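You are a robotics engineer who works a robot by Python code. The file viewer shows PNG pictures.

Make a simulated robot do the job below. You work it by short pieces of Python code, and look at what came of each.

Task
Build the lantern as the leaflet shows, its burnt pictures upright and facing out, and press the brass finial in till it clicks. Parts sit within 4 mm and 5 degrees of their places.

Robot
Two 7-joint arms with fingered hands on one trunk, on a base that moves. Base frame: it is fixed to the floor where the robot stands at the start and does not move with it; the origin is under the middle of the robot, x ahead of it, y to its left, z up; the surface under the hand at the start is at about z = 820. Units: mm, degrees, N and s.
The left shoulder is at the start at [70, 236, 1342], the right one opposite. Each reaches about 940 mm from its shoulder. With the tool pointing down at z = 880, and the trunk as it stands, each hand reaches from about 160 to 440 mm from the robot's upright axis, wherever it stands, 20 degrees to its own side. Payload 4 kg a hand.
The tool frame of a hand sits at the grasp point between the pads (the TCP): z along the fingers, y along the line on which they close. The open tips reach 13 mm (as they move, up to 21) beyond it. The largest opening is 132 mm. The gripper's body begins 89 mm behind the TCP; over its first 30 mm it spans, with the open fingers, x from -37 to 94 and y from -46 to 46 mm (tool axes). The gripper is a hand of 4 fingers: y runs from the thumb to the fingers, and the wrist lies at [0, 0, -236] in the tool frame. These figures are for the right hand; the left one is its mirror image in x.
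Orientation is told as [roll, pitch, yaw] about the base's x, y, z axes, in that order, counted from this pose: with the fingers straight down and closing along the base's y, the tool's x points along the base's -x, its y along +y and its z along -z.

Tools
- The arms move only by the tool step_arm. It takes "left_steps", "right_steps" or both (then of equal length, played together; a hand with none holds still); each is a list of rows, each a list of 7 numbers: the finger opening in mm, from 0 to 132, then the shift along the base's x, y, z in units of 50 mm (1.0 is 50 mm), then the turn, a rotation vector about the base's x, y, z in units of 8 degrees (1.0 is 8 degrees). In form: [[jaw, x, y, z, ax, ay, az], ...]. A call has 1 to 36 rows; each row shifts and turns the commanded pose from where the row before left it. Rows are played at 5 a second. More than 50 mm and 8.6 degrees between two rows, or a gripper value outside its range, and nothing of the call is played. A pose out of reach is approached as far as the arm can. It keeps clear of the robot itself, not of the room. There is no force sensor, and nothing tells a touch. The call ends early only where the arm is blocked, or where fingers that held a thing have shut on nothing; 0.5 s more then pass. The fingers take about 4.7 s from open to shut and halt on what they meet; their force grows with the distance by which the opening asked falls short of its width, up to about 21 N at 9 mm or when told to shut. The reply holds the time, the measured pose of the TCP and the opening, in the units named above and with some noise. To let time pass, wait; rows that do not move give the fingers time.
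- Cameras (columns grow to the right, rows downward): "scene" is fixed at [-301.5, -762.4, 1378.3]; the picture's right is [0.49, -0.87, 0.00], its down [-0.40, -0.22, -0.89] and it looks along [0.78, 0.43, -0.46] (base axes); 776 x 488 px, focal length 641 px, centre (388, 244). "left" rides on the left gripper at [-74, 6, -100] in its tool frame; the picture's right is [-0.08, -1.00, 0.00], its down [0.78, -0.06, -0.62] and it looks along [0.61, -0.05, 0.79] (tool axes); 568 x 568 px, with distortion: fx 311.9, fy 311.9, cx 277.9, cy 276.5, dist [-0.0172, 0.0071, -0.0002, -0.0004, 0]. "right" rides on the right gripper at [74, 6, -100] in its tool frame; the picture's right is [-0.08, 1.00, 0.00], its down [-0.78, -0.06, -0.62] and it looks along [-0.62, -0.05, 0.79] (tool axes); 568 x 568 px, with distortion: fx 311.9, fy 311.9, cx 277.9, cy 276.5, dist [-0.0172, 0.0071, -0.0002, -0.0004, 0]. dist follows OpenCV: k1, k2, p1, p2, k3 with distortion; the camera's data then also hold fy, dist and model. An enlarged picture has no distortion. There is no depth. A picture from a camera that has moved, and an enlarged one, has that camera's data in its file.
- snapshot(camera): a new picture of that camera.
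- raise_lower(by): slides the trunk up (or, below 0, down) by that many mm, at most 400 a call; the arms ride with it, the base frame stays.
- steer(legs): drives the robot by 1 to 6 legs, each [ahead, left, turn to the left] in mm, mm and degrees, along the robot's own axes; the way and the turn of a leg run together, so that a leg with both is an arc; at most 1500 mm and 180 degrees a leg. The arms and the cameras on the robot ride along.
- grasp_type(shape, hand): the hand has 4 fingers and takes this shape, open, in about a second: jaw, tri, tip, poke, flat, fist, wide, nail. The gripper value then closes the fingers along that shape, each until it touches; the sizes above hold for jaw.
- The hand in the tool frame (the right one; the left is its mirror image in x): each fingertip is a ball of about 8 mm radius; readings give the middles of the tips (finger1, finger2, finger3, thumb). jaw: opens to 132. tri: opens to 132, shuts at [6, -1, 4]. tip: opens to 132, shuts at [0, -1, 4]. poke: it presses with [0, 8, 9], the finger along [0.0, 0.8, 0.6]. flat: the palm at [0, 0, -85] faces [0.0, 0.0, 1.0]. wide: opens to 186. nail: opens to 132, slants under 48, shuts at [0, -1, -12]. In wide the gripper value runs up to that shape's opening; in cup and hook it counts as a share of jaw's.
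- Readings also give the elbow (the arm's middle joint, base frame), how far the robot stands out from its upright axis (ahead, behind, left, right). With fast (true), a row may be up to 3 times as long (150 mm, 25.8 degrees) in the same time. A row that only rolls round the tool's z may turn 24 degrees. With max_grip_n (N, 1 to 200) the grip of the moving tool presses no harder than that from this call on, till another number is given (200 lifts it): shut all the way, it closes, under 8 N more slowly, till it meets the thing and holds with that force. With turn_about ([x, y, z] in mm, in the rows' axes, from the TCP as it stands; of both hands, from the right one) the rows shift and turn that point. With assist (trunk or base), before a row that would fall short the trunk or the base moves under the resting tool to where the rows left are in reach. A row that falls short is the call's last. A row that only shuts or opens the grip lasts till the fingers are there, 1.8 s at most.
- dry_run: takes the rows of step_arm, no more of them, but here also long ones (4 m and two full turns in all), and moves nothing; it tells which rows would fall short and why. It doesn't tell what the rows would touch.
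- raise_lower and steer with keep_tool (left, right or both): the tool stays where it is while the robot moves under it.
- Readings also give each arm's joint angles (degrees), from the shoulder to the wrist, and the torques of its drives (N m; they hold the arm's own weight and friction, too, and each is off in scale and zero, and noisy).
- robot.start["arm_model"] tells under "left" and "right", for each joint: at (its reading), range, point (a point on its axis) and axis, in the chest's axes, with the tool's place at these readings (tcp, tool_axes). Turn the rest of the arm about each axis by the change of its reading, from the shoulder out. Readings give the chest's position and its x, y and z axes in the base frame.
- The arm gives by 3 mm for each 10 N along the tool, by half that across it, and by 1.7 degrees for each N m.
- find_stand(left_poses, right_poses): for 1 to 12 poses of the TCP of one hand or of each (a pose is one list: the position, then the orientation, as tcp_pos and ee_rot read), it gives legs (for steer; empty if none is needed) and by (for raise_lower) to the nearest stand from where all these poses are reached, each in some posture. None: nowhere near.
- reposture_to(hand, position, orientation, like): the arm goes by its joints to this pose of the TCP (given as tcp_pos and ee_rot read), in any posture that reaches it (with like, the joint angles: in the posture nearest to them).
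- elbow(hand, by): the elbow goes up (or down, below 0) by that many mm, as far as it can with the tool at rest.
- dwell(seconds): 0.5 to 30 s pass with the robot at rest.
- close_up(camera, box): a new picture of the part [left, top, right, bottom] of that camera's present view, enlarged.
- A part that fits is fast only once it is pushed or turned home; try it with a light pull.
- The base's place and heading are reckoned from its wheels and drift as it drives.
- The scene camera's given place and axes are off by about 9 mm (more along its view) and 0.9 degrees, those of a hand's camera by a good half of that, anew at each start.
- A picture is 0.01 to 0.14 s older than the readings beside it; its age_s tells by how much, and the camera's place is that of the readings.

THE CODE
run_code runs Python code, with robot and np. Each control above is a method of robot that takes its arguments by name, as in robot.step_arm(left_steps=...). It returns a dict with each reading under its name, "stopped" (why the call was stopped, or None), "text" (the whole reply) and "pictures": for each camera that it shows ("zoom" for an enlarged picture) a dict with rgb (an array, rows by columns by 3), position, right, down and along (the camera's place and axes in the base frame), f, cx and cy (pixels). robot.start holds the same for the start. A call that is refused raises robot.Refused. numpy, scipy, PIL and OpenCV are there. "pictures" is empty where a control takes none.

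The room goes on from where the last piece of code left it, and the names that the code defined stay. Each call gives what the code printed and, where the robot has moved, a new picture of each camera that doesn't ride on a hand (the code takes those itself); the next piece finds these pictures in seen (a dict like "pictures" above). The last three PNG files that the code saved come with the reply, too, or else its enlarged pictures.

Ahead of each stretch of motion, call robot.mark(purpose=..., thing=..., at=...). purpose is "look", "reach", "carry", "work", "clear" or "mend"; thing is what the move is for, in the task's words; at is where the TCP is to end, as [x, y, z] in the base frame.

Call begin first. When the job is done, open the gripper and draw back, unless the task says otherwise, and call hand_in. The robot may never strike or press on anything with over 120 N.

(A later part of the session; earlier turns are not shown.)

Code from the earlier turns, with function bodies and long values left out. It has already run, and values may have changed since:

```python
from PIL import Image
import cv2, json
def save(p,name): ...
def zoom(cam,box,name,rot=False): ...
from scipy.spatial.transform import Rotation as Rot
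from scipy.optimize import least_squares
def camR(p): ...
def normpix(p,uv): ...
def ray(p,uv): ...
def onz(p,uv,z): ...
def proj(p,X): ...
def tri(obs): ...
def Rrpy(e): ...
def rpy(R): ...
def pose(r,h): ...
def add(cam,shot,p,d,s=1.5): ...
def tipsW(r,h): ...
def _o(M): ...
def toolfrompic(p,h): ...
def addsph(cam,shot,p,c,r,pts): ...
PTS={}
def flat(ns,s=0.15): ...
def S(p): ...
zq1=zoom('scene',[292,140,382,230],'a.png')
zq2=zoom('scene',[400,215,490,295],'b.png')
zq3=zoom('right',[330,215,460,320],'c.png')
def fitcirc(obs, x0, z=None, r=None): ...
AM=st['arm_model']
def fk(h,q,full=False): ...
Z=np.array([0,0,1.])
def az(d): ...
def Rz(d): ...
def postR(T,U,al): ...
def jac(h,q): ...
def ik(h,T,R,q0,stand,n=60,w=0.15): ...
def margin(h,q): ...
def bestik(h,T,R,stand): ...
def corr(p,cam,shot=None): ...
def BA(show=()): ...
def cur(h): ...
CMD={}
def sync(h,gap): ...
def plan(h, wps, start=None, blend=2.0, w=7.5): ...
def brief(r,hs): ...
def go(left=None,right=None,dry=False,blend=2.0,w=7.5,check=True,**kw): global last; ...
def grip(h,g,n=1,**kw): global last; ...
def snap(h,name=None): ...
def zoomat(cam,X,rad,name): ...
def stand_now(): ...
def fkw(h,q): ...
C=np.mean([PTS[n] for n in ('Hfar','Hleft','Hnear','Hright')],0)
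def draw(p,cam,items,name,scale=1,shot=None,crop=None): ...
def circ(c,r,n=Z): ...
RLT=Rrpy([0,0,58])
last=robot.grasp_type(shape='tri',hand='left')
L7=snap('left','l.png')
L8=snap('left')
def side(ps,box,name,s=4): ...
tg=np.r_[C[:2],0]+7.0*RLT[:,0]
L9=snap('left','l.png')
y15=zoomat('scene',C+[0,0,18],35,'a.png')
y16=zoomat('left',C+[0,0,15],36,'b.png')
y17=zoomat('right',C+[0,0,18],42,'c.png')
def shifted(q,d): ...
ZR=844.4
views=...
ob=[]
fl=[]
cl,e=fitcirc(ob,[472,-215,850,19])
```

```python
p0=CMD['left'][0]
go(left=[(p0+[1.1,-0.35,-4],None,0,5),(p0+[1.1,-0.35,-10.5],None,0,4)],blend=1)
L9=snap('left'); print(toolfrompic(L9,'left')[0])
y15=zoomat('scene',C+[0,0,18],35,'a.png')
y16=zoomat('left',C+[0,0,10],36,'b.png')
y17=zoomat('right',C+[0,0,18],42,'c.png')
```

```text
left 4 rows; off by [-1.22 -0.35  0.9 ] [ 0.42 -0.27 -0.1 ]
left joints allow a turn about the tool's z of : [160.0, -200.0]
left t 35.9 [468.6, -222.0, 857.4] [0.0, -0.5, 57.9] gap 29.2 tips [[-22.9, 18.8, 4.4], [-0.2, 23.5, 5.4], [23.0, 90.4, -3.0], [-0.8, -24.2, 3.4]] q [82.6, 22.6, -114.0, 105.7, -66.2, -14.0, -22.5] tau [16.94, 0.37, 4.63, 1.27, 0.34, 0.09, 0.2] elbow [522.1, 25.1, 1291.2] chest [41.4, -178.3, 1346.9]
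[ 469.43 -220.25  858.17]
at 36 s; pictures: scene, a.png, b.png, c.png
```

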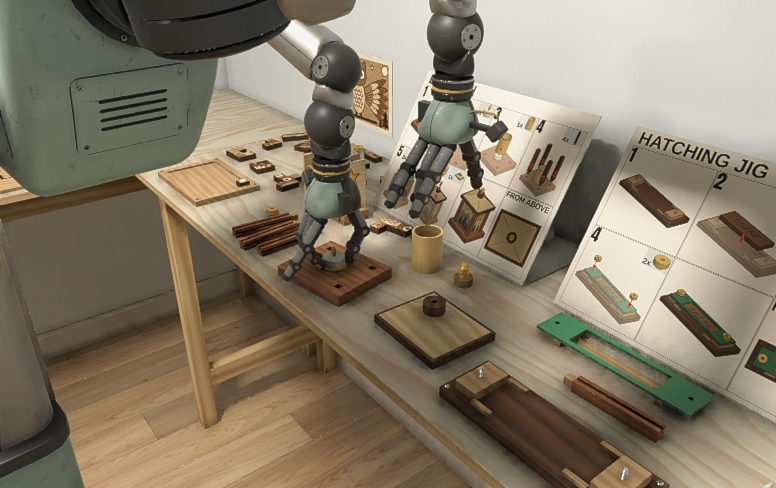

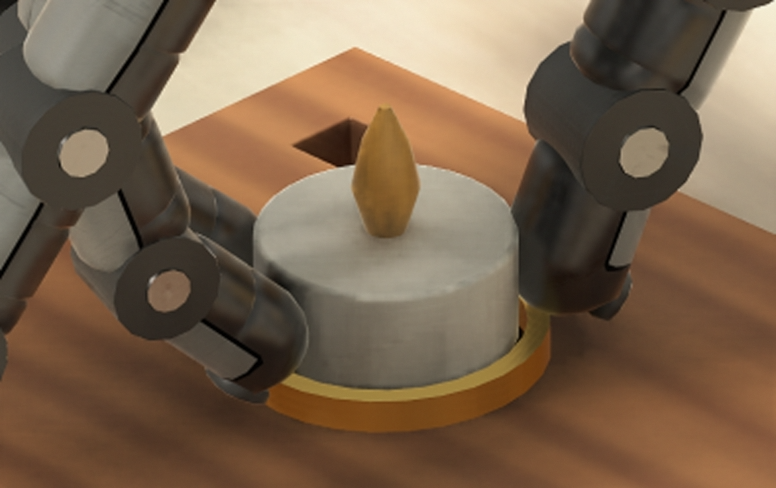

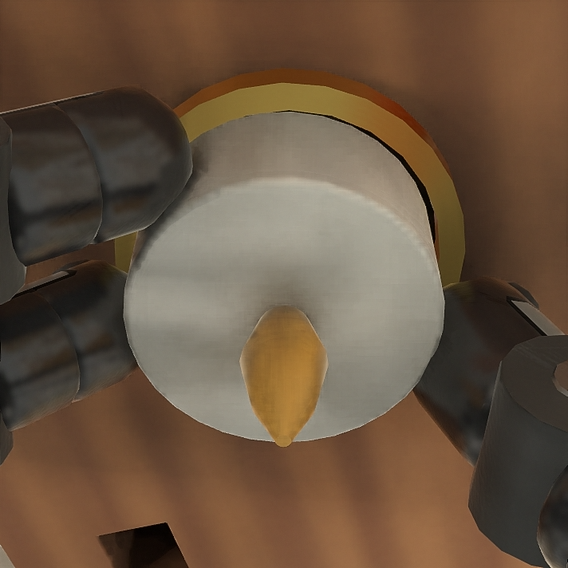

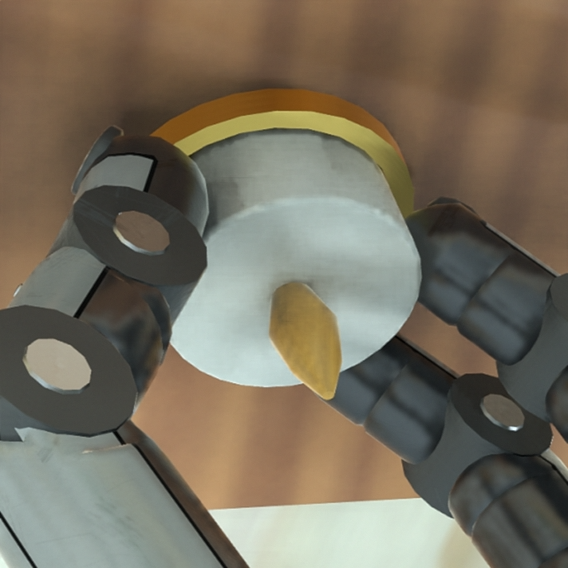

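```python
p0=CMD['left'][0]
go(left=[(p0+[0.3,-0.1,-1.5],None,0,3)],blend=0.3)
robot.mark(purpose='clear',thing='tea light',at=[float(p0[0]),float(p0[1]),900])
grip('left',50)
y15=zoomat('scene',C+[0,0,18],35,'a.png')
y17=zoomat('right',C+[0,0,18],42,'c.png')
R5=snap('right','r.png')
```

```text
left 1 rows; off by [-1.42 -0.35  2.  ] [ 0.67 -0.06 -0.1 ]
left joints allow a turn about the tool's z of : [160.0, -200.0]
left t 36.5 [468.7, -222.1, 857.0] [0.3, -0.6, 57.9] gap 30.8 tips [[-22.9, 18.8, 4.4], [-0.2, 23.5, 5.4], [22.6, 86.9, -0.1], [-0.8, -24.2, 3.4]] q [82.5, 22.4, -114.0, 105.3, -66.2, -13.8, -22.6] tau [15.91, 1.03, 3.87, 0.3, 0.33, -0.37, 0.04] elbow [522.1, 25.1, 1291.2] chest [42.0, -177.6, 1345.6]
left joints allow a turn about the tool's z of : [160.0, -200.0]
left t 38.2 [469.1, -221.6, 854.1] [-0.1, -0.3, 57.9] gap 49.9 tips [[-23.7, 34.1, 4.6], [-0.2, 33.1, 5.3], [22.0, 97.9, -8.3], [0.7, -35.4, 4.3]] q [82.2, 22.7, -114.2, 105.3, -65.6, -14.3, -22.9] tau [18.18, 0.9, 5.15, 1.62, -0.05, 0.07, 0.06] elbow [522.9, 25.3, 1288.3] chest [43.1, -178.4, 1347.5]
at 38 s; pictures: scene, a.png, c.png, r.png
```

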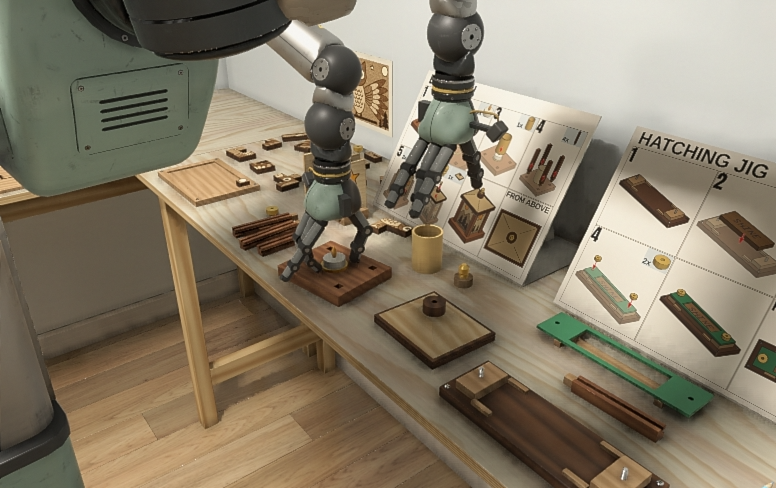

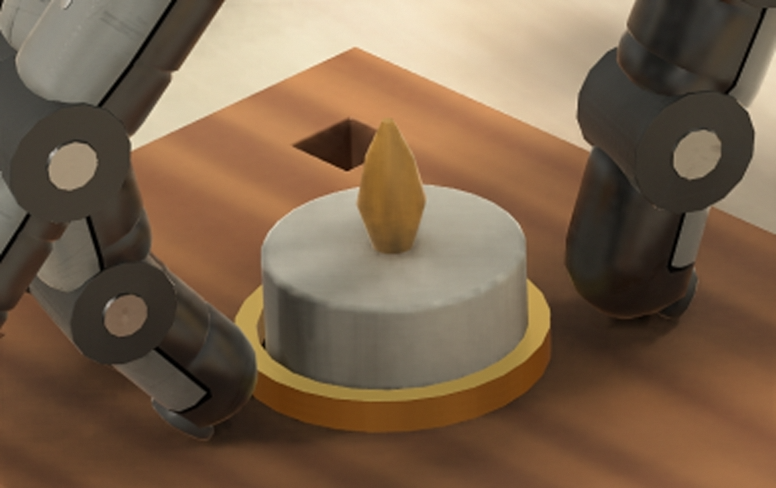

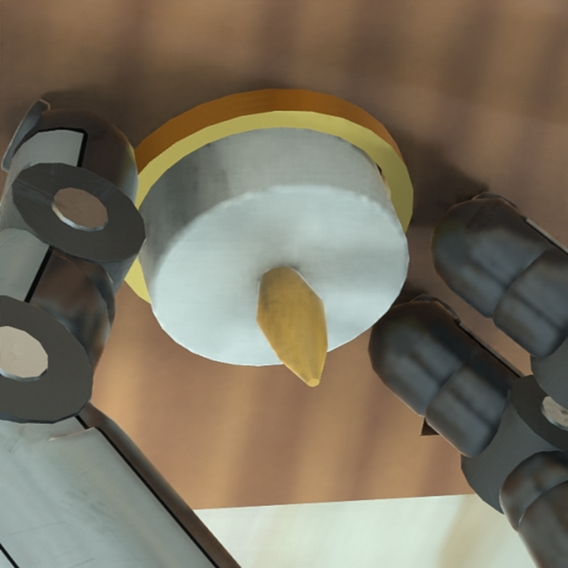

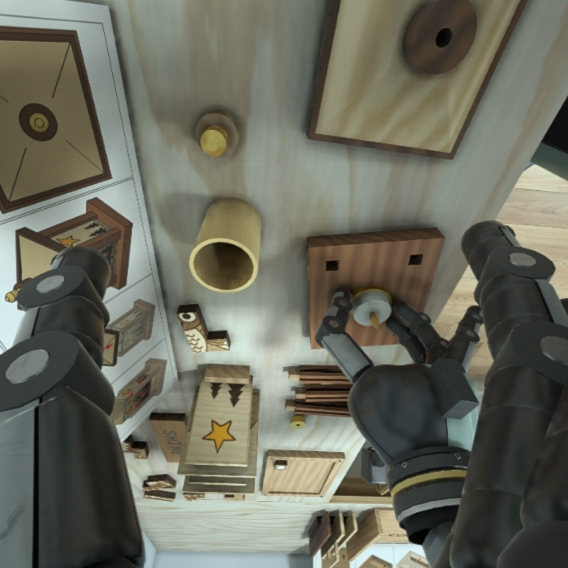

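```python
print('flame',tri([(S(y15),(389,121)),(corr(y17,'right'),(313,383))]))
y18=zoom('right',[295,15,475,285],'a.png')
y19=zoom('right',[135,100,330,300],'b.png')
y20=zoom('right',[150,355,300,505],'c.png')
```

```text
flame (array([ 472.9 , -216.18,  877.7 ]), [0.2, 0.2])
at 38 s; pictures: a.png, b.png, c.png
```

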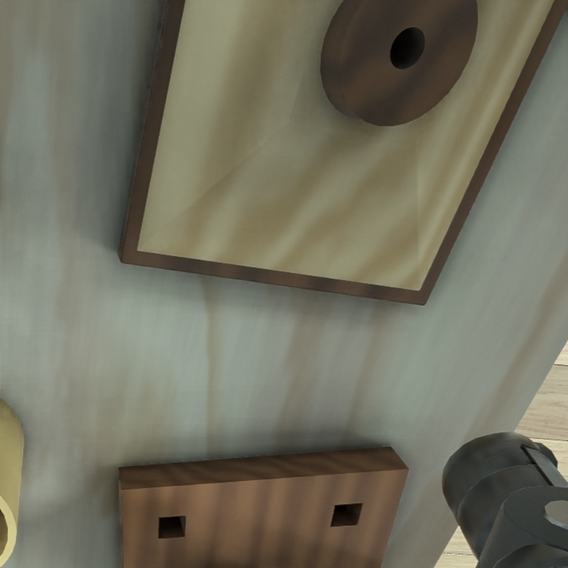

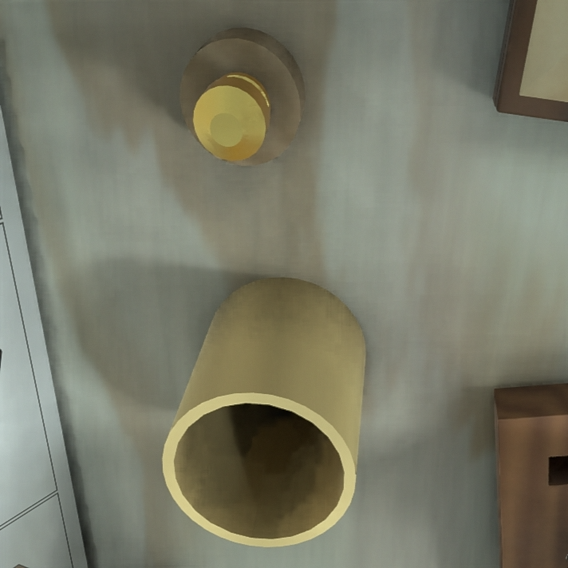

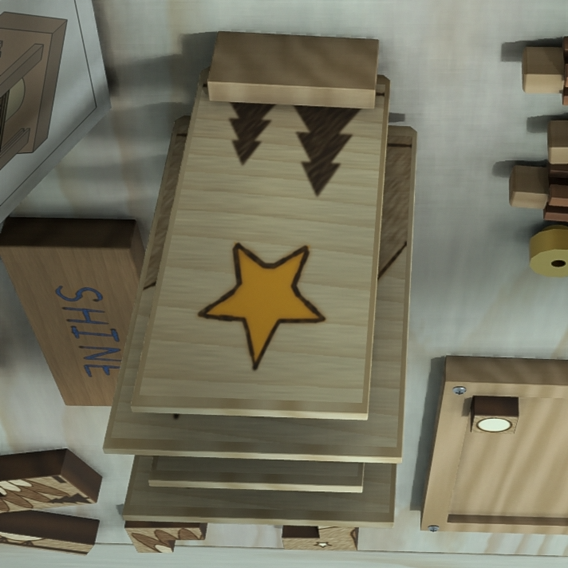

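```python
add('right','R5',y18,dict(K=(407.5,48),Rfar=(137,251),Rleft=(420,291),Bright=(120,490),Bnear=(408,468),Bright0=(119,467),Bnear0=(390,447),Hright=(172.5,527),Hnear=(346,515)))
add('right','R5',y19,dict(fin=(227,130)))
add('right','R0',zq3,dict(fin=(126,255))); add('scene','S',zq2,dict(fin=(505,301)),2)
add('right','R5',y20,dict(screw=(460,390),star1=(255,370),star2=(199,315),star3=(326,321)))
add('scene','S',zq1,dict(star1=(463,154),star2=(511,182),star3=(420,209)),2)
BA(['fin','K','Hfar','Hleft','Hnear','Hright','P1a','P4a0','star1'])
C=np.mean([PTS[n] for n in ('Hfar','Hleft','Hnear','Hright')],0); print(C)
Y=corr(y19,'right','R5')
print('shade outer',fitcirc([(S(zq2),[(188,100),(378,100),(283,58),(283,142),(215,71),(350,129)]),(Y,[(163,462),(356,478),(255,393),(265,547),(190,518),(330,527),(325,417)])],[600,-310,890,26]))
print('shade inner',fitcirc([(S(zq2),[(201,100),(366,100),(283,63),(283,136)]),(Y,[(175,463),(344,477),(256,403),(264,538)])],[600,-310,890,23]))
print('shade bottom',fitcirc([(S(zq2),[(185,318),(275,361),(368,320),(215,349),(335,351)]),(Y,[(225,298),(280,277),(330,291),(362,330)])],[600,-310,820,26]))
print('flame',tri([(S(y15),(389,121)),(corr(y17,'right','R5'),(313,383))]))
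```

```text
cost 22.6 n 420 [8.15 9.57] G [0.67 2.25 0.03]
scene [-5.88  1.91 -5.13 -0.33 -0.19  0.04]
left [ 2.66  2.72  0.69 -0.49  0.14  0.14]
right [-0.28 -0.05 14.04 -0.49 -0.29  0.09]
L0 [ 0.18  0.54 -0.15 -0.05  0.02  0.04]
L2 [-0.28 -0.4   0.01  0.05 -0.02 -0.05]
L3 [-0.    0.21 -0.   -0.02 -0.    0.01]
R0 [ 0.27  0.27  0.15 -0.04  0.01  0.02]
R2 [-0.22 -0.13  0.1   0.01 -0.03 -0.02]
R5 [ 0.07 -0.05  0.09  0.01  0.02  0.02]
Hfar [ 523.25 -173.52  839.73]
Hleft [ 445.18 -155.83  839.73]
Hnear [ 421.83 -257.2   839.74]
Hright [ 499.78 -275.24  839.73]
K [ 409.7  -433.3   872.11]
P1a [472.44 -46.61 837.75]
P4a0 [ 332.69 -761.03  820.89]
fin [ 557.77 -417.56  857.27]
star1 [ 679.07 -121.24  931.19]
[]
[ 472.51 -215.45  839.73]
shade outer (array([ 579.32, -338.62,  890.13,   26.38]), 0.75)
shade inner (array([ 579.24, -338.8 ,  890.27,   23.1 ]), 0.07)
shade bottom (array([ 579.43, -338.42,  820.47,   26.66]), 0.45)
flame (array([ 472.69, -216.44,  878.04]), [0.1, 0.1])
at 38 s; pictures: none, as the robot has not moved
```

```python
ya=np.degrees(np.arctan2(*(PTS['Hfar']+PTS['Hleft']-PTS['Hright']-PTS['Hnear'])[1::-1]))-90; print(ya, np.degrees(np.arctan2(*(PTS['Hfar']-PTS['Hleft']+PTS['Hright']-PTS['Hnear'])[1::-1])))
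ya=-12.95; a_=az(ya); b_=az(ya+90)
H=dict(left=C-40*a_+52*b_,near=C-40*a_-52*b_,right=C+40*a_-52*b_,far=C+40*a_+52*b_)
HU=dict(left=a_,near=b_,right=-a_,far=-b_)
def postpose(i):
    top=(PTS['P%da'%i]+PTS['P%db'%i])/2; sh=(PTS['P%dc'%i]+PTS['P%dd'%i])/2; T=sh-top; T[2]=0; T/=np.linalg.norm(T)
    return np.r_[top[:2],828.75],T
def postgrasp(i,d,al,phi,hh=11.5):
    top,T=postpose(i); R=Rot.from_rotvec(T*np.radians(phi)).as_matrix()@postR(T,Z,al)
    g=top+T*d; g[2]=819.75+hh
    return g-R@np.array([0,0,4.4]),R
def longrows(h,wps,start=None):
    t,R,g=start or CMD[h]; rows=[]
    for p,Rn in wps:
        rows.append([50.]+list(map(float,(np.array(p)-t)/50))+list(map(float,np.degrees(Rot.from_matrix(Rn@R.T).as_rotvec())/8))); t,R=np.array(p,float),Rn
    return rows
def drytest(h,wps):
    return robot.dry_run(**{h+'_steps':longrows(h,wps)})['text'].split('\n')[0]
sync('left',50)
for i in (1,2,3): print(postpose(i),postgrasp(i,48,40,4)[0],rpy(postgrasp(i,48,40,4)[1]))
g,Rg=postgrasp(3,48,40,4)
base=[(CMD['left'][0]+[0,0,70],CMD['left'][1]),(g+[0,0,70],Rg),(g,Rg),(g+[0,0,120],Rg)]
print(drytest('left',base))
for k in ('right','near','left'):
    Ri=postR(-Z,HU[k],40)
    print(k,np.degrees(Rot.from_matrix(Ri@Rg.T).as_rotvec()),drytest('left',base+[(H[k]+[0,0,180],Ri),(H[k]+[0,0,72],Ri)]))
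```

```text
-12.983113416297655 -12.902200557866426
(array([469.4 , -54.79, 828.75]), array([ 0.94, -0.34,  0.  ])) [511.78 -70.45 834.61] [  5.22 -39.88 -23.33]
(array([471.75, -11.24, 828.75]), array([ 0.96, -0.29,  0.  ])) [514.85 -24.74 834.61] [  5.22 -39.88 -20.44]
(array([503.91,  36.28, 828.75]), array([ 0.89, -0.45,  0.  ])) [544.24  15.91 834.61] [  5.22 -39.88 -29.85]
left hand would fall short: row 2, 3, 4 (row 2: joint 3, 7 at its end (1 is at the shoulder); short by 19.0 mm and 7.0 degrees; another posture of the arm reaches the last pose; with assist the robot looks for a place from which the rows are in reach)
right [ 113.56  -36.3  -117.82] left hand would fall short: row 2, 3, 4, 5, 6 (row 2: joint 3, 7 at its end (1 is at the shoulder); short by 19.0 mm and 7.0 degrees; another posture of the arm reaches the last pose; with assist the robot looks for a place from which the rows are in reach)
near [-46.58  90.35  82.  ] left hand would fall short: row 2, 3, 4 (row 2: joint 3, 7 at its end (1 is at the shoulder); short by 19.0 mm and 7.0 degrees; another posture of the arm reaches the last pose; with assist the robot looks for a place from which the rows are in reach)
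left [27.49 86.   13.77] left hand would fall short: row 2, 3, 4 (row 2: joint 3, 7 at its end (1 is at the shoulder); short by 19.0 mm and 7.0 degrees; another posture of the arm reaches the last pose; with assist the robot looks for a place from which the rows are in reach)
at 38 s; pictures: scene
```

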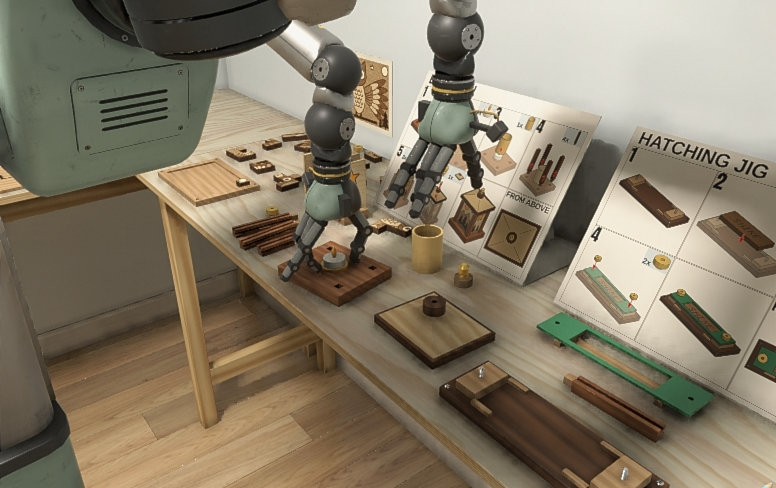

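```python
rng=np.random.default_rng(0)
def allik(h,T,R,n=60,stand=None):
    rg=np.array(AM[h]['range']); out=[]; sd=stand or stand_now()
    for i in range(n):
        q0=np.array([rng.uniform(-20,130),rng.uniform(0,90),rng.uniform(-140,0),rng.uniform(60,130),rng.uniform(-80,80),rng.uniform(-100,100),rng.uniform(-170,170)])
        q,e,el=ik(h,T,R,q0,sd,n=30,w=0.0)
        if e<0.5: out.append(np.r_[q,el])
    return np.array(out)
def showik(name,h,T,R,k=9,**kw):
    o=allik(h,T,R,**kw); print(name,len(o))
    if len(o):
        o=o[np.argsort(o[:,9])]; keep=[o[0]]
        for r_ in o[1:]:
            if min(np.abs(r_[:7]-k_[:7]).max() for k_ in keep)>18: keep.append(r_)
        print(np.round(np.array(keep)).astype(int))
for i in (3,1):
    g,Rg=postgrasp(i,48,40,4); showik('P%d'%i,'left',g,Rg)
for k in ('right','near','left'):
    showik(k,'left',H[k]+[0,0,80],postR(-Z,HU[k],40))
```

```text
P3 23
[[ -20  -12   39  119  -52  -52   94   74    3 1016]
 [ -32   16   17  120  -33  -43  114   68  170 1049]
 [ -27   64  -22  121    1  -39  146  226  335 1188]
 [  71  -21  127  117   68  -74 -111  441 -166 1224]
 [  -5   74  -52  121   10  -39  154  288  337 1229]
 [  41   77 -105  121   18  -40  162  342  324 1261]
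 [  57   76 -124  121   21  -40  164  361  316 1272]
 [  73   71 -144  120   25  -41  168  389  300 1286]]
P1 31
[[ -33   -1    0  124    3  -51   82   20   70 1040]
 [ -32   17  -11  124   11  -52   96   66  165 1048]
 [ -31  -23   14  124   -7  -51   65    8  -52 1054]
 [ -25   37  -27  124   21  -53  113  150  247 1077]
 [  -9   54  -51  124   28  -56  130  247  285 1121]
 [   9   60  -73  124   31  -58  140  306  288 1152]
 [  33   62 -101  124   34  -60  151  364  275 1185]]
right 48
[[  -2    4  -58  115   82  -46 -117  181   23  999]
 [ -19  -12  -40  117   61  -36 -126   68  -35 1023]
 [  28   20  -65  115  -84 -103   64  371   62 1058]
 [  36   24  -76  117  -66  -99   56  407   76 1088]
 [  45   28  -88  119  -42  -96   44  438   86 1121]
 [  52   29  -99  120  -21  -95   32  459   86 1147]
 [  59   28 -111  120    3  -95   19  477   75 1173]
 [  64   25 -120  120   21  -95    8  489   58 1189]
 [  71   16 -136  117   59  -98  -12  502    2 1216]
 [  94  -21 -143  115  -84  -47  157  439 -205 1347]]
near 35
[[   6   34  -21  115  -74  -15  -58  295  183 1057]
 [  19   48  -44  117  -54   -7  -52  351  230 1120]
 [  32   55  -63  118  -42   -4  -47  387  241 1166]
 [  46   57  -82  119  -32   -2  -44  414  241 1202]
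 [  64   57 -104  119  -21    0  -40  445  230 1245]
 [  80   52 -127  119   -8    1  -35  475  204 1290]
 [  93   43 -147  119    7    1  -29  503  158 1338]]
left 19
[[  85   12 -127   68  -84   52 -132  520  -30 1300]
 [  93    9 -141   76  -63   61 -118  520  -44 1341]]
at 38 s; pictures: none, as the robot has not moved
```

```python
from scipy.spatial import cKDTree
def handsph(h,g,shape='tip'):
    Sx=[]; act={'tip':[0],'tri':[0,23],'jaw':[-23,0,23]}[shape]
    for x in (-23,0,23):
        if x in act: Sx+=[(x,g/2+8,5,10),(x,g*.37+27,-11,12),(x,g*.2+48,-38,13),(x,g*.1+40,-62,12),(x,33,-85,13)]
        else: Sx+=[(x,100,-9,11),(x,88,0,10),(x,83,-28,12),(x,64,-50,13),(x,33,-85,13)]
    Sx+=[(0,-g/2-9.5,4,11),(0,-g*.4-21,-18,15),(0,-g*.2-42,-44,17),(0,-35,-75,14),(0,10,-118,37),(0,-10,-118,37),(0,0,-170,42),(0,0,-205,42),(0,0,-236,50),(80,6,-107,20),(55,6,-105,12),(-42,0,-108,18)]
    A=np.array(Sx,float)
    if h=='left': A[:,0]*=-1
    return A
def boxpts(c,ax,half,step=4):
    gs=[np.linspace(-k,k,max(2,int(2*k/step)+1)) for k in half]; Gd=np.stack(np.meshgrid(*gs,indexing='ij'),-1).reshape(-1,3)
    Gd=Gd[(np.abs(np.abs(Gd)-half)<1e-6).any(1)]; return np.array(c)+Gd@np.array(ax).T
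def cylpts(c,r,z0,z1): return np.concatenate([circ([c[0],c[1],z],r) for z in np.linspace(z0,z1,12)])
OB={}
OB['rack']=boxpts([700,-72,881],Rz(-23),np.array([48,52,61.]),6)
lf0=np.array([770,-113,820.]);lf1=np.array([602,-507,820.]);lup=np.array([737,-567,1084.])-lf1
OB['leaflet']=np.array([lf0+(lf1-lf0)*u+lup*v for u in np.linspace(0,2.2,100) for v in np.linspace(0,1,30)])
OB['base']=boxpts(C-[0,0,10],Rz(ya),np.array([62.5,75,10]),5)
OB['roof']=np.r_[boxpts([409.7,-433.3,827],Rz(-25.6),np.array([60,72,7]),8),cylpts([409.7,-433.3],17,840,872)]
OB['finial']=cylpts([557.8,-417.6],9,820,857)
def rowsposes(h,rows,start=None):
    t,R,g=start or CMD[h]; out=[]
    for r_ in rows:
        t=t+np.array(r_[1:4])*50; R=Rot.from_rotvec(np.radians(np.array(r_[4:7])*8)).as_matrix()@R; out.append((t,R,r_[0]))
    return out
SHAPE={'left':'tri','right':'tip'}
def clearance(h,wps,held=None,gap=None,skip=(),other=None,**kw):
    rows,_=plan(h,wps,**kw); o='left' if h=='right' else 'right'; oc=other or CMD[o]; So=handsph(o,oc[2],SHAPE[o]); Wo=oc[0]+So[:,:3]@oc[1].T
    trees={k:cKDTree(v) for k,v in OB.items() if k not in skip}; best={}
    for i,(t,R,g) in enumerate(rowsposes(h,rows,kw.get('start'))):
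        A=handsph(h,gap if gap is not None else g,SHAPE[h])
        if held is not None: A=np.r_[A,held]
        W=t+A[:,:3]@R.T; ds={k:tr_.query(W)[0]-A[:,3] for k,tr_ in trees.items()}; ds['table']=W[:,2]-A[:,3]-820
        ds['other']=(np.linalg.norm(W[:,None]-Wo[None],axis=2)-So[:,3][None]).min(1)-A[:,3]
        for k,d in ds.items():
            if k not in best or d.min()<best[k][0]: best[k]=(round(float(d.min()),1),i+1,np.round(A[d.argmin(),:3]).astype(int).tolist())
    print(h,len(rows),'rows; clearance',{k:v for k,v in best.items() if v[0]<60})
def jway(h,q0,q1,R1,poly,g,N=10,R0=None,v=35):
    R0=CMD[h][1] if R0 is None else R0; q0=np.array(q0,float);q1=np.array(q1,float)
    e0=Rot.from_matrix(R0@fkw(h,q0)[1].T).as_rotvec(); e1=Rot.from_matrix(R1@fkw(h,q1)[1].T).as_rotvec()
    fr=[p[0] for p in poly]; P=np.array([p[1] for p in poly],float); out=[]
    for s in np.linspace(0,1,N+1)[1:]:
        R=Rot.from_rotvec(e0*(1-s)+e1*s).as_matrix()@_o(fkw(h,q0+(q1-q0)*s)[1])
        out.append((np.array([np.interp(s,fr,P[:,i]) for i in range(3)]),R if s<1 else R1,g,v))
    return out
sync('right',132)
g3,Rg3=postgrasp(3,48,40,4)
qP3=ik('left',g3+[0,0,70],Rg3,[20,70,-80,125,15,-35,155],stand_now(),w=0)[0]; print(qP3)
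p0=CMD['left'][0]
wl=[(p0+[0,0,50],None,50,25)]+jway('left',last['left_joint angles'],qP3,Rg3,[(0,p0+[0,0,50]),(0.3,[480,-130,950]),(0.7,[510,-30,945]),(1,g3+[0,0,70])],30)
clearance('left',wl,w=8.3)
SH=np.array([579.35,-338.6,0]); RS=Rrpy([0,0,77]); tS=SH-7*RS[:,0]
wr=[(tS+[-10,-10,960],RS,72,14),(tS+[0,0,915],RS,72,12)]
clearance('right',wr)
go(left=wl,right=wr,dry=True,w=8.3);
```

```text
[ 22.76  86.   -76.59 131.48   5.12 -42.83 166.22]
left 37 rows; clearance {'base': (6.2, 1, [0, 33, 5]), 'table': (25.9, 1, [0, 33, 5])}
right 13 rows; clearance {'other': (18.6, 13, [-23, 88, 0])}
Traceback (most recent call last):
  File "code40", line 57, in <module>
    go(left=wl,right=wr,dry=True,w=8.3);
    ~~^^^^^^^^^^^^^^^^^^^^^^^^^^^^^^^^^
  File "code19", line 47, in go
    d=robot.dry_run(**args)
Refused: the rows must be a list of 1 to 36 entries
at 38 s; pictures: none, as the robot has not moved
```

```python
sd=stand_now()
for dz,back in ((110,0),(60,0),(110,60)):
    s2=[sd[0]-back*.951,sd[1]+back*.309,sd[2],sd[3]+dz]; print('=== trunk',dz,'back',back)
    for i in (3,1):
        g,Rg=postgrasp(i,48,40,4); showik('P%d'%i,'left',g,Rg,stand=s2)
    for k in ('left',):
        showik(k,'left',H[k]+[0,0,80],postR(-Z,HU[k],40),stand=s2)
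```

```text
=== trunk 110 back 0
P3 26
[[ -19  -13   37   99  -35  -39   74   80   -2 1124]
 [ -28   13   10  101  -19  -31   99   80  148 1146]
 [ -28   35  -11  101   -4  -28  120  140  247 1188]
 [ -21   49  -30  101    6  -28  133  202  286 1224]
 [   0   61  -63  101   17  -30  148  284  299 1264]
 [  19   64  -89  100   23  -32  157  329  292 1285]
 [  35   63 -109  100   27  -34  163  363  279 1299]
 [  52   58 -133  100   32  -37  172  405  253 1316]]
P1 40
[[ -29    4   -4  104    5  -35   88   51   93 1140]
 [ -15   39  -42  104   24  -40  123  192  234 1176]
 [   0   48  -66  103   30  -44  138  267  250 1203]
 [  19   52  -90  103   33  -48  151  331  244 1229]
 [  60   40 -146  103   34  -59 -172  460  156 1295]]
left 13
[[  69   -2 -141   37  -84   61 -147  469 -102 1312]
 [  75    0 -146   50  -66   64 -130  488  -88 1344]]
=== trunk 60 back 0
P3 18
[[ -25   -4   28  109  -35  -42   90   61   56 1081]
 [ -31   17   10  110  -22  -36  107   75  176 1109]
 [ -24   55  -27  111    4  -33  138  208  309 1203]
 [  -5   66  -56  110   14  -34  149  279  319 1243]
 [  11   69  -75  110   18  -35  154  311  315 1260]
 [  33   70 -102  110   23  -36  160  348  305 1278]
 [  51   67 -125  110   28  -38  166  382  288 1294]]
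P1 33
[[ -30   17  -13  114   11  -43   98   73  159 1102]
 [ -29  -21   16  114   -8  -42   66   17  -43 1107]
 [ -22   37  -32  113   21  -46  116  160  238 1129]
 [  -8   49  -53  113   28  -49  130  238  266 1159]
 [   6   54  -72  113   32  -51  140  293  269 1183]
 [  21   56  -91  113   34  -53  148  337  263 1203]
 [  39   55 -113  113   36  -56  159  386  245 1228]
 [  56   50 -135  113   37  -60  172  435  210 1256]]
left 16
[[  77    7 -130   55  -84   52 -138  503  -59 1311]
 [  84    5 -144   65  -62   62 -122  510  -65 1348]]
=== trunk 110 back 60
P3 35
[[ -16    0   22   94  -26  -38   84   63   77 1115]
 [ -19   23   -1   94  -15  -32  109   92  196 1144]
 [ -13   43  -26   95   -3  -29  132  164  273 1195]
 [  -1   54  -49   95    4  -29  146  222  295 1234]
 [  12   58  -68   95    9  -30  154  261  297 1258]
 [  31   60  -94   94   15  -31  165  307  287 1285]
 [  45   59 -113   94   18  -33  172  338  273 1303]
 [  69  -16  143   94   17  -62  -75  393 -121 1315]
 [  65   50 -144   94   25  -37 -172  395  226 1335]]
P1 51
[[ -20    4   -4   98    4  -38   89   45   97 1121]
 [ -16  -23   23   98   -6  -38   59   27  -54 1137]
 [ -15   25  -25   98   12  -40  113  111  191 1140]
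 [  -6   37  -43   98   16  -42  129  176  233 1167]
 [  11   47  -69   98   19  -46  148  252  250 1205]
 [  25   49  -87   98   20  -48  159  298  245 1231]
 [  40   49 -107   98   20  -50  172  343  229 1258]
 [  55   44 -128   98   19  -53 -172  389  196 1290]
 [  68   35 -147   98   15  -55 -153  429  142 1322]]
left 2
[[  52   -2   24    2  -55 -114  153  399  -42 1265]
 [  52  -11  -15    3   56 -115   48  371 -115 1274]]
at 38 s; pictures: none, as the robot has not moved
```

```python
qP3=ik('left',g3+[0,0,55],Rg3,[-10,65,-45,125,5,-35,148],stand_now(),w=0)[0]; print(qP3)
wl=[(p0+[0,0,45],None,50,25)]+jway('left',last['left_joint angles'],qP3,Rg3,[(0,p0+[0,0,45]),(0.3,[490,-130,935]),(0.7,[520,-30,930]),(1,g3+[0,0,55])],50)
for w_ in wl: print(w_[0],w_[1][:,2] if w_[1] is not None else None, w_[1][:,1] if w_[1] is not None else None)
clearance('left',wl,w=12)
go(left=wl,right=wr,dry=True,w=12);
```

```text
[-13.39  81.26 -39.41 129.34   3.72 -42.15 161.43]
[ 469.68 -221.2   899.78] None None
[ 476.45 -190.8   911.52] [-0.1  -0.18 -0.98] [-0.99  0.11  0.08]
[ 483.23 -160.4   923.26] [-0.14 -0.35 -0.93] [-0.91 -0.33  0.26]
[ 490. -130.  935.] [-0.11 -0.48 -0.87] [-0.6  -0.67  0.44]
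[ 497.5  -105.    933.75] [-0.03 -0.56 -0.83] [-0.13 -0.82  0.56]
[505.  -80.  932.5] [ 0.08 -0.59 -0.8 ] [ 0.35 -0.73  0.58]
[512.5  -55.   931.25] [ 0.21 -0.57 -0.79] [ 0.73 -0.45  0.52]
[520. -30. 930.] [ 0.33 -0.51 -0.79] [ 0.91 -0.06  0.41]
[528.08 -14.7  916.54] [ 0.43 -0.43 -0.79] [0.89 0.34 0.3 ]
[536.16   0.61 903.07] [ 0.53 -0.33 -0.78] [0.71 0.68 0.19]
[544.24  15.91 889.61] [ 0.6  -0.24 -0.76] [0.45 0.89 0.07]
left 27 rows; clearance {'rack': (46.1, 18, [23, 88, 0]), 'base': (6.0, 1, [0, 33, 5]), 'table': (25.8, 1, [0, 33, 5])}
27 rows; every row is in reach
left fingertips at the last pose, as now bent (base frame): [[578.0, 36.0, 903.0], [562.0, 44.0, 888.0], [568.0, 113.0, 887.0], [531.0, -17.0, 884.0]]
right fingertips at the last pose, as now bent (base frame): [[476.0, -330.0, 927.0], [509.0, -314.0, 910.0], [486.0, -285.0, 927.0], [655.0, -348.0, 911.0]]
at 38 s; pictures: scene
```

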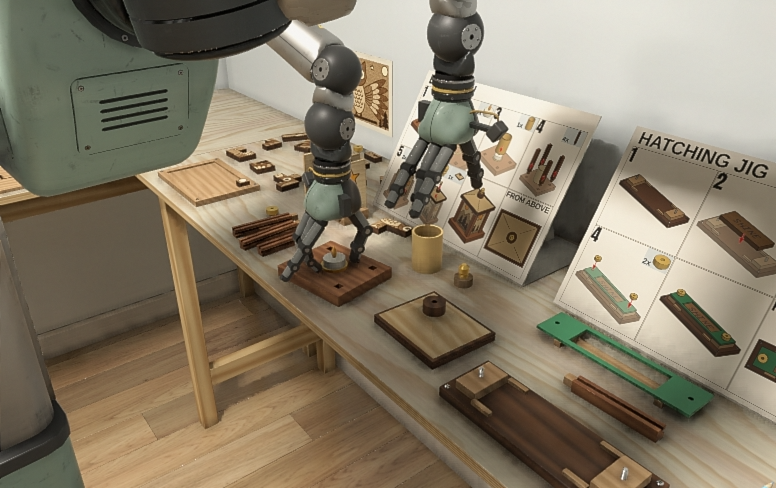

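```python
def shape(h,s):
    global last
    last=robot.grasp_type(shape=s,hand=h); SHAPE[h]=s; CMD[h][2]=132
go(left=[(p0+[0,8,55],None,56,30)])
robot.mark(purpose='reach',thing='shade',at=[float(tS[0]),float(tS[1]),880])
shape('left','tip'); shape('right','tri')
wl=jway('left',last['left_joint angles'],qP3,Rg3,[(0,p0+[0,8,55]),(0.3,[490,-115,935]),(0.7,[520,-30,930]),(1,g3+[0,0,55])],28)
wr=[(None,None,72,10,6),(tS+[-10,-10,960],RS,72,10),(tS+[0,0,915],RS,72,10)]
go(left=wl,right=wr,w=11,fast=True)
L10=snap('left','l.png'); R6=snap('right','r.png')
y21=zoomat('right',SH+[0,0,880],45,'a.png')
```

```text
left 4 rows; off by [ 0.62 -0.4  -1.08] [-0.13 -0.09 -0.04]
left joints allow a turn about the tool's z of : [160.0, -190.0]
left t 39.4 [470.3, -213.6, 908.7] [-0.2, -0.3, 57.9] gap 55.0 tips [[-22.8, 35.3, 5.5], [-0.6, 36.1, 5.2], [23.1, 102.9, -12.4], [-0.2, -36.4, 4.0]] q [87.5, 25.8, -110.7, 112.4, -70.7, -10.7, -18.8] tau [17.62, 1.1, 5.89, 1.22, -0.17, 0.15, 0.1] elbow [522.6, 45.2, 1322.0] chest [43.1, -178.4, 1347.5]
left 27 rows; off by [0.86 0.39 0.39] [-0.17  0.19  0.25]
right 27 rows; off by [ 1.28  1.18 -1.3 ] [ 0.05  0.19 -0.3 ]
left joints allow a turn about the tool's z of : [340.0, 0.0]
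right joints allow a turn about the tool's z of : [210.0, -170.0]
left t 47.1 [545.1, 16.3, 890.0] [4.9, -39.8, -29.4] gap 28.2 tips [[-23.4, 100.4, -9.0], [0.4, 22.5, 4.5], [23.0, 100.6, -10.7], [-0.4, -24.6, 4.1]] q [54.4, 84.3, -112.0, 129.6, 10.4, -42.2, 165.9] tau [5.78, 7.27, 3.56, 4.81, 1.07, 0.09, -0.01] elbow [326.4, 338.0, 1301.4] chest [42.6, -176.2, 1345.7]
right t 47.1 [582.2, -330.6, 913.7] [0.2, 0.0, 76.7] gap 72.7 tips [[22.6, 42.8, 5.1], [0.6, 44.4, 4.9], [-23.4, 102.1, -11.6], [0.0, -46.0, 4.2]] q [91.2, -1.3, -117.2, 68.1, -64.9, 11.0, -23.1] tau [24.87, 0.17, 6.14, -1.3, 0.08, 0.29, 0.09] elbow [375.2, -494.1, 1341.7] chest [42.6, -176.2, 1345.7]
at 47 s; pictures: scene, l.png, r.png, a.png
```

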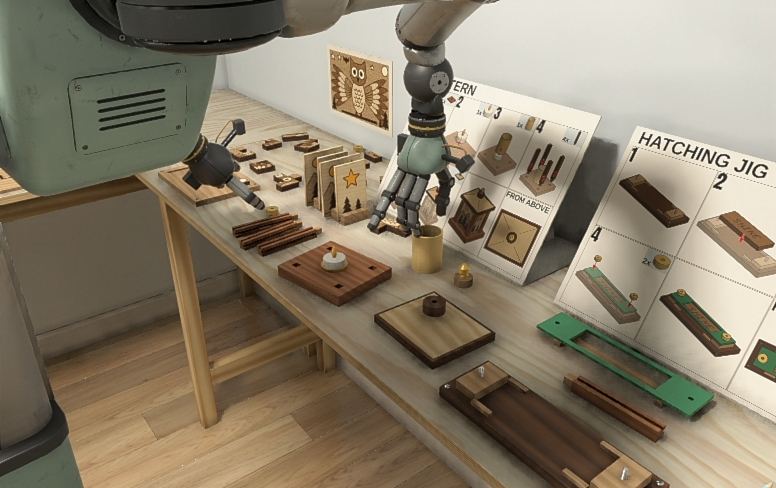

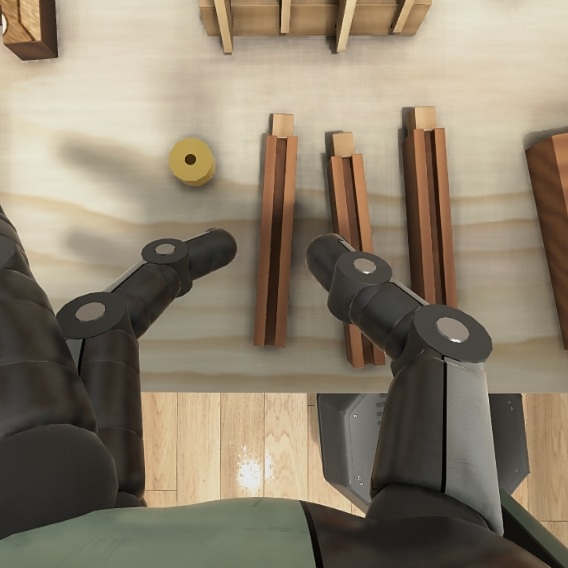

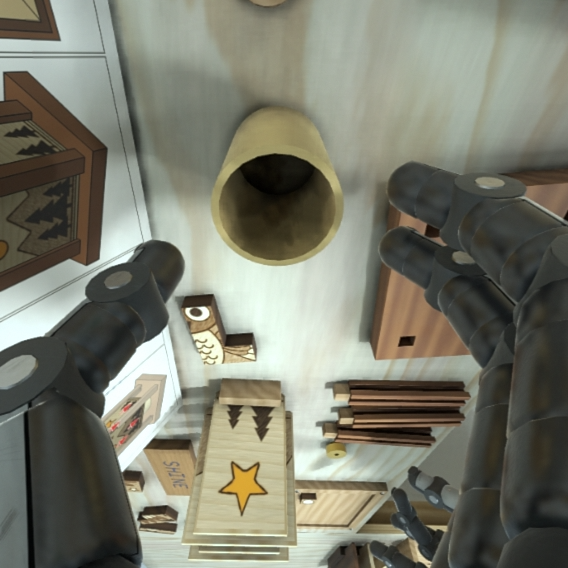

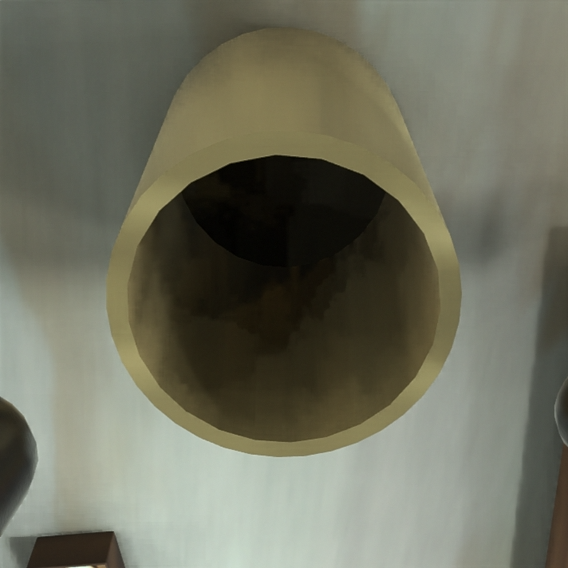

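```python
c,e=fitcirc([(corr(y21,'right'),[(128,300),(440,300),(284,155),(284,441),(175,400),(395,400)])],[580,-338,890,23],z=890); print(c,e,toolfrompic(R6,'right')[0])
sync('right',72); tS=(np.r_[c[:2],0]+SH)/2-6.5*RS[:,0]
go(right=[(tS+[0,0,878],RS,64,16)])
grip('right',0,max_grip_n=6)
R7=snap('right')
robot.mark(purpose='carry',thing='shade',at=[float(C[0]),float(C[1]),898])
go(right=[(tS+[0,0,903],RS,0,9)])
R8=snap('right'); side([R7,R8],[160,120,420,380],'a.png',2)
y14=zoomat('scene',SH+[0,0,880],55,'b.png')
```

```text
[ 579.26 -338.45  890.     23.3 ] 0.11 [ 580.8  -330.98  914.76]
right 5 rows; off by [-0.27  0.59  0.6 ] [-0.31 -0.03  0.2 ]
right joints allow a turn about the tool's z of : [210.0, -160.0]
right t 48.4 [580.5, -331.6, 878.6] [-0.1, 0.3, 77.2] gap 64.2 tips [[22.9, 39.7, 6.0], [0.0, 39.9, 5.2], [-23.5, 103.3, -12.6], [-0.3, -42.1, 4.2]] q [87.5, -2.4, -119.2, 65.0, -62.2, 9.2, -24.7] tau [24.55, -0.83, 5.93, -0.91, 0.16, 0.16, 0.19] elbow [372.9, -489.3, 1315.5] chest [42.7, -176.1, 1345.7]
right joints allow a turn about the tool's z of : [210.0, -160.0]
right t 50.3 [580.3, -331.7, 878.9] [-0.1, 0.3, 77.2] gap 45.2 tips [[22.7, 26.5, 5.4], [0.2, 31.4, 5.0], [-23.5, 95.7, -6.3], [0.5, -34.0, 2.8]] q [87.5, -2.4, -119.2, 65.0, -62.2, 9.1, -24.7] tau [24.84, -0.53, 5.82, -0.99, 0.05, 0.29, 0.12] elbow [372.9, -489.3, 1315.5] chest [42.6, -176.3, 1345.7]
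right 5 rows; off by [-0.87 -0.01  0.  ] [-0.34 -0.13  0.2 ]
right joints allow a turn about the tool's z of : [210.0, -170.0]
right t 51.8 [579.9, -332.2, 903.0] [-0.2, 0.3, 77.2] gap 45.2 tips [[22.7, 26.5, 5.4], [0.2, 31.4, 5.0], [-23.1, 80.2, 1.9], [0.5, -34.0, 2.8]] q [90.0, -1.3, -117.5, 67.9, -64.2, 9.6, -23.7] tau [24.86, -0.41, 6.07, -1.62, 0.04, 0.33, 0.05] elbow [372.8, -493.1, 1334.7] chest [42.7, -176.4, 1345.7]
at 52 s; pictures: scene, a.png, b.png
```

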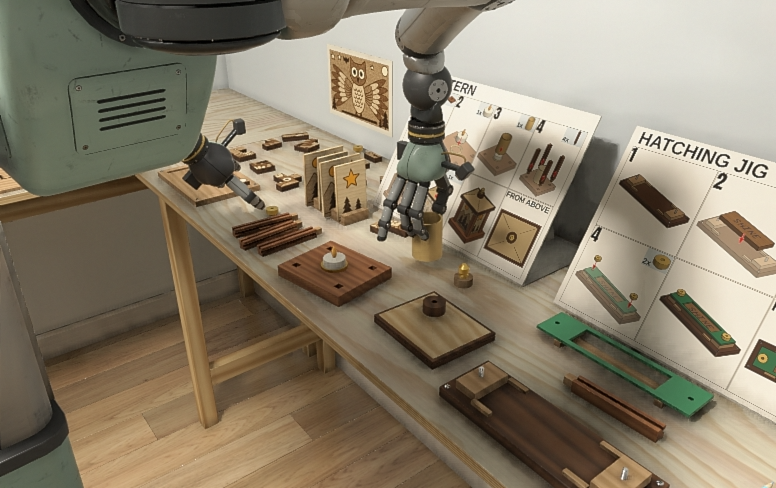

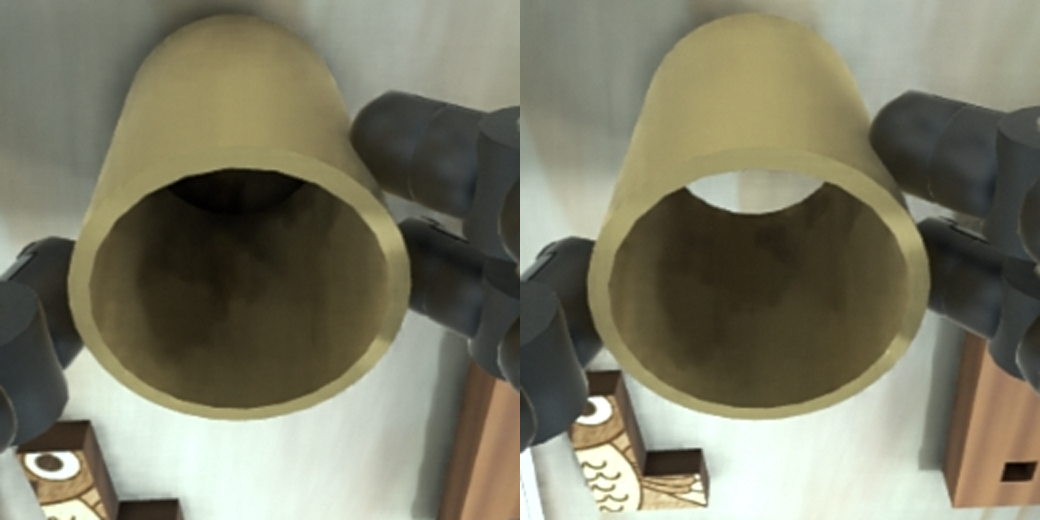

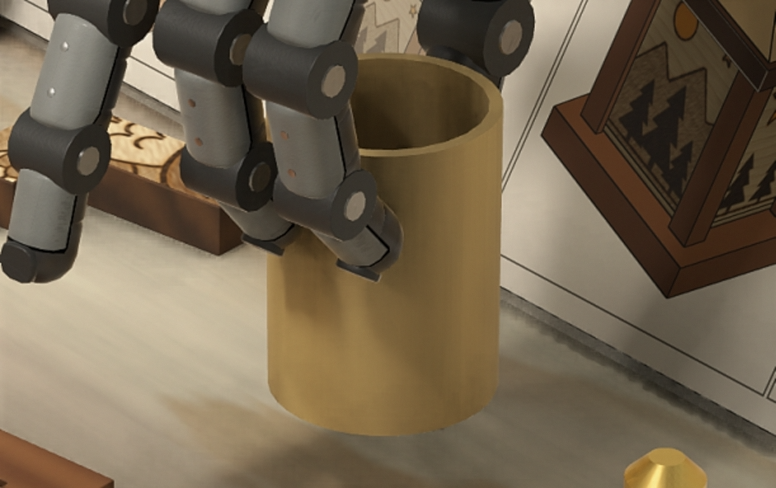

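```python
y22=zoom('right',[165,115,390,340],'a.png')
```

```text
at 52 s; pictures: a.png
```

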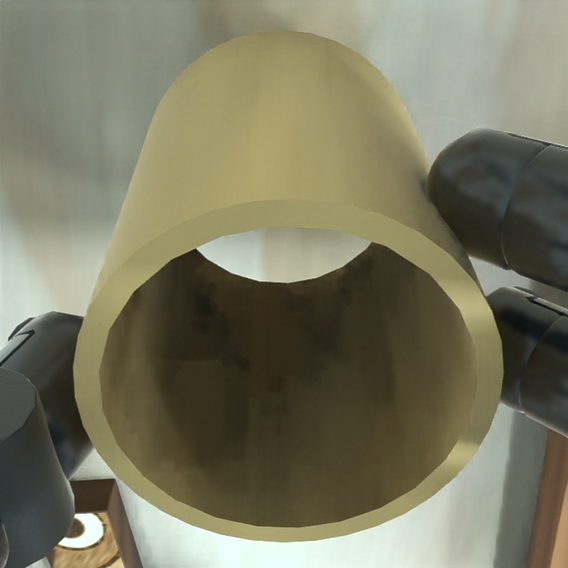

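```python
def fitcyl(obs,x0):
    # obs: (pic, height above bottom, radius, [uv]); unknown bottom centre and tilt
    def f(x):
        n=np.array([x[3],x[4],1.]);n/=np.linalg.norm(n); res=[]
        for q,hh,r_,us in obs:
            c=x[:3]+n*hh
            for u in us:
                o,d=ray(q,u); X=o+d*((c-o)@n)/(d@n); res.append(np.linalg.norm(X-c)-r_)
        return res
    s=least_squares(f,np.r_[x0,0,0]); n=np.r_[s.x[3:],1]; return s.x[:3],n/np.linalg.norm(n),np.abs(s.fun).max()
Y=corr(y22,'right')
own=[(Y,70,23.35,[(100,372),(477,372),(290,227),(290,527),(140,290),(432,282),(150,482),(425,485)]),(Y,70,26.5,[(74,372),(503,372),(290,542),(290,199)]),(Y,0,26.5,[(175,80),(230,38),(280,30),(340,43),(385,80)]),(Y,0,23.35,[(200,250),(240,277),(283,283),(330,273),(370,243)])]
print(fitcyl(own,[579,-338,845]))
cb,nb,e=fitcyl(own+[(S(y14),0,26.5,[(269,385),(310,423),(380,436),(450,422),(497,378)]),(S(y14),70,26.5,[(390,54),(460,67),(503,104),(460,144),(390,156)])],[579,-338,845]); print(cb,nb*57.3,e)
t8,R8_=toolfrompic(R8,'right'); cbt=R8_.T@(cb-t8); nbt=R8_.T@nb; print(cbt,nbt*57.3)
def align(a,b):
    v=np.cross(a,b); s=np.linalg.norm(v); return Rot.from_rotvec(v/max(s,1e-12)*np.arctan2(s,a@b)).as_matrix()
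sync('right',0)
RS2=align(RS@nbt,Z)@RS
def tcpfor(P): return np.array(P)-RS2@cbt
wr=[(tcpfor([570,-328,888]),RS2,0,25),(tcpfor([C[0]+3,C[1]-3,897]),RS2,0,30),(tcpfor([C[0],C[1],880]),RS2,0,15),(tcpfor([C[0],C[1],851]),RS2,0,12)]
go(right=wr)
R9=snap('right','r.png')
y15=zoomat('scene',C+[0,0,12],28,'a.png')
y17=zoomat('right',C+[0,0,8],45,'c.png')
```

```text
(array([ 580.02, -337.28,  845.17]), array([-0.02,  0.02,  1.  ]), np.float64(0.6520864719014554))
[ 580.09 -337.23  844.86] [-1.26  0.95 57.28] 0.9810216835277146
[ 5.64 -1.18 58.47] [ -0.4    1.2  -57.29]
right 13 rows; off by [1.37 0.67 0.98] [0.22 0.06 0.21]
right joints allow a turn about the tool's z of : [180.0, -170.0]
right t 54.9 [475.1, -209.7, 910.5] [1.3, -0.6, 77.2] gap 45.2 tips [[22.7, 26.5, 5.4], [0.2, 31.4, 5.0], [-22.6, 78.5, 3.3], [0.5, -34.0, 2.8]] q [88.6, -6.9, -111.7, 86.0, -67.7, 1.3, -2.0] tau [21.27, 0.05, 7.42, 0.28, 0.18, 0.19, 0.16] elbow [376.5, -461.3, 1331.6] chest [42.5, -176.4, 1347.6]
at 55 s; pictures: scene, r.png, a.png, c.png
```

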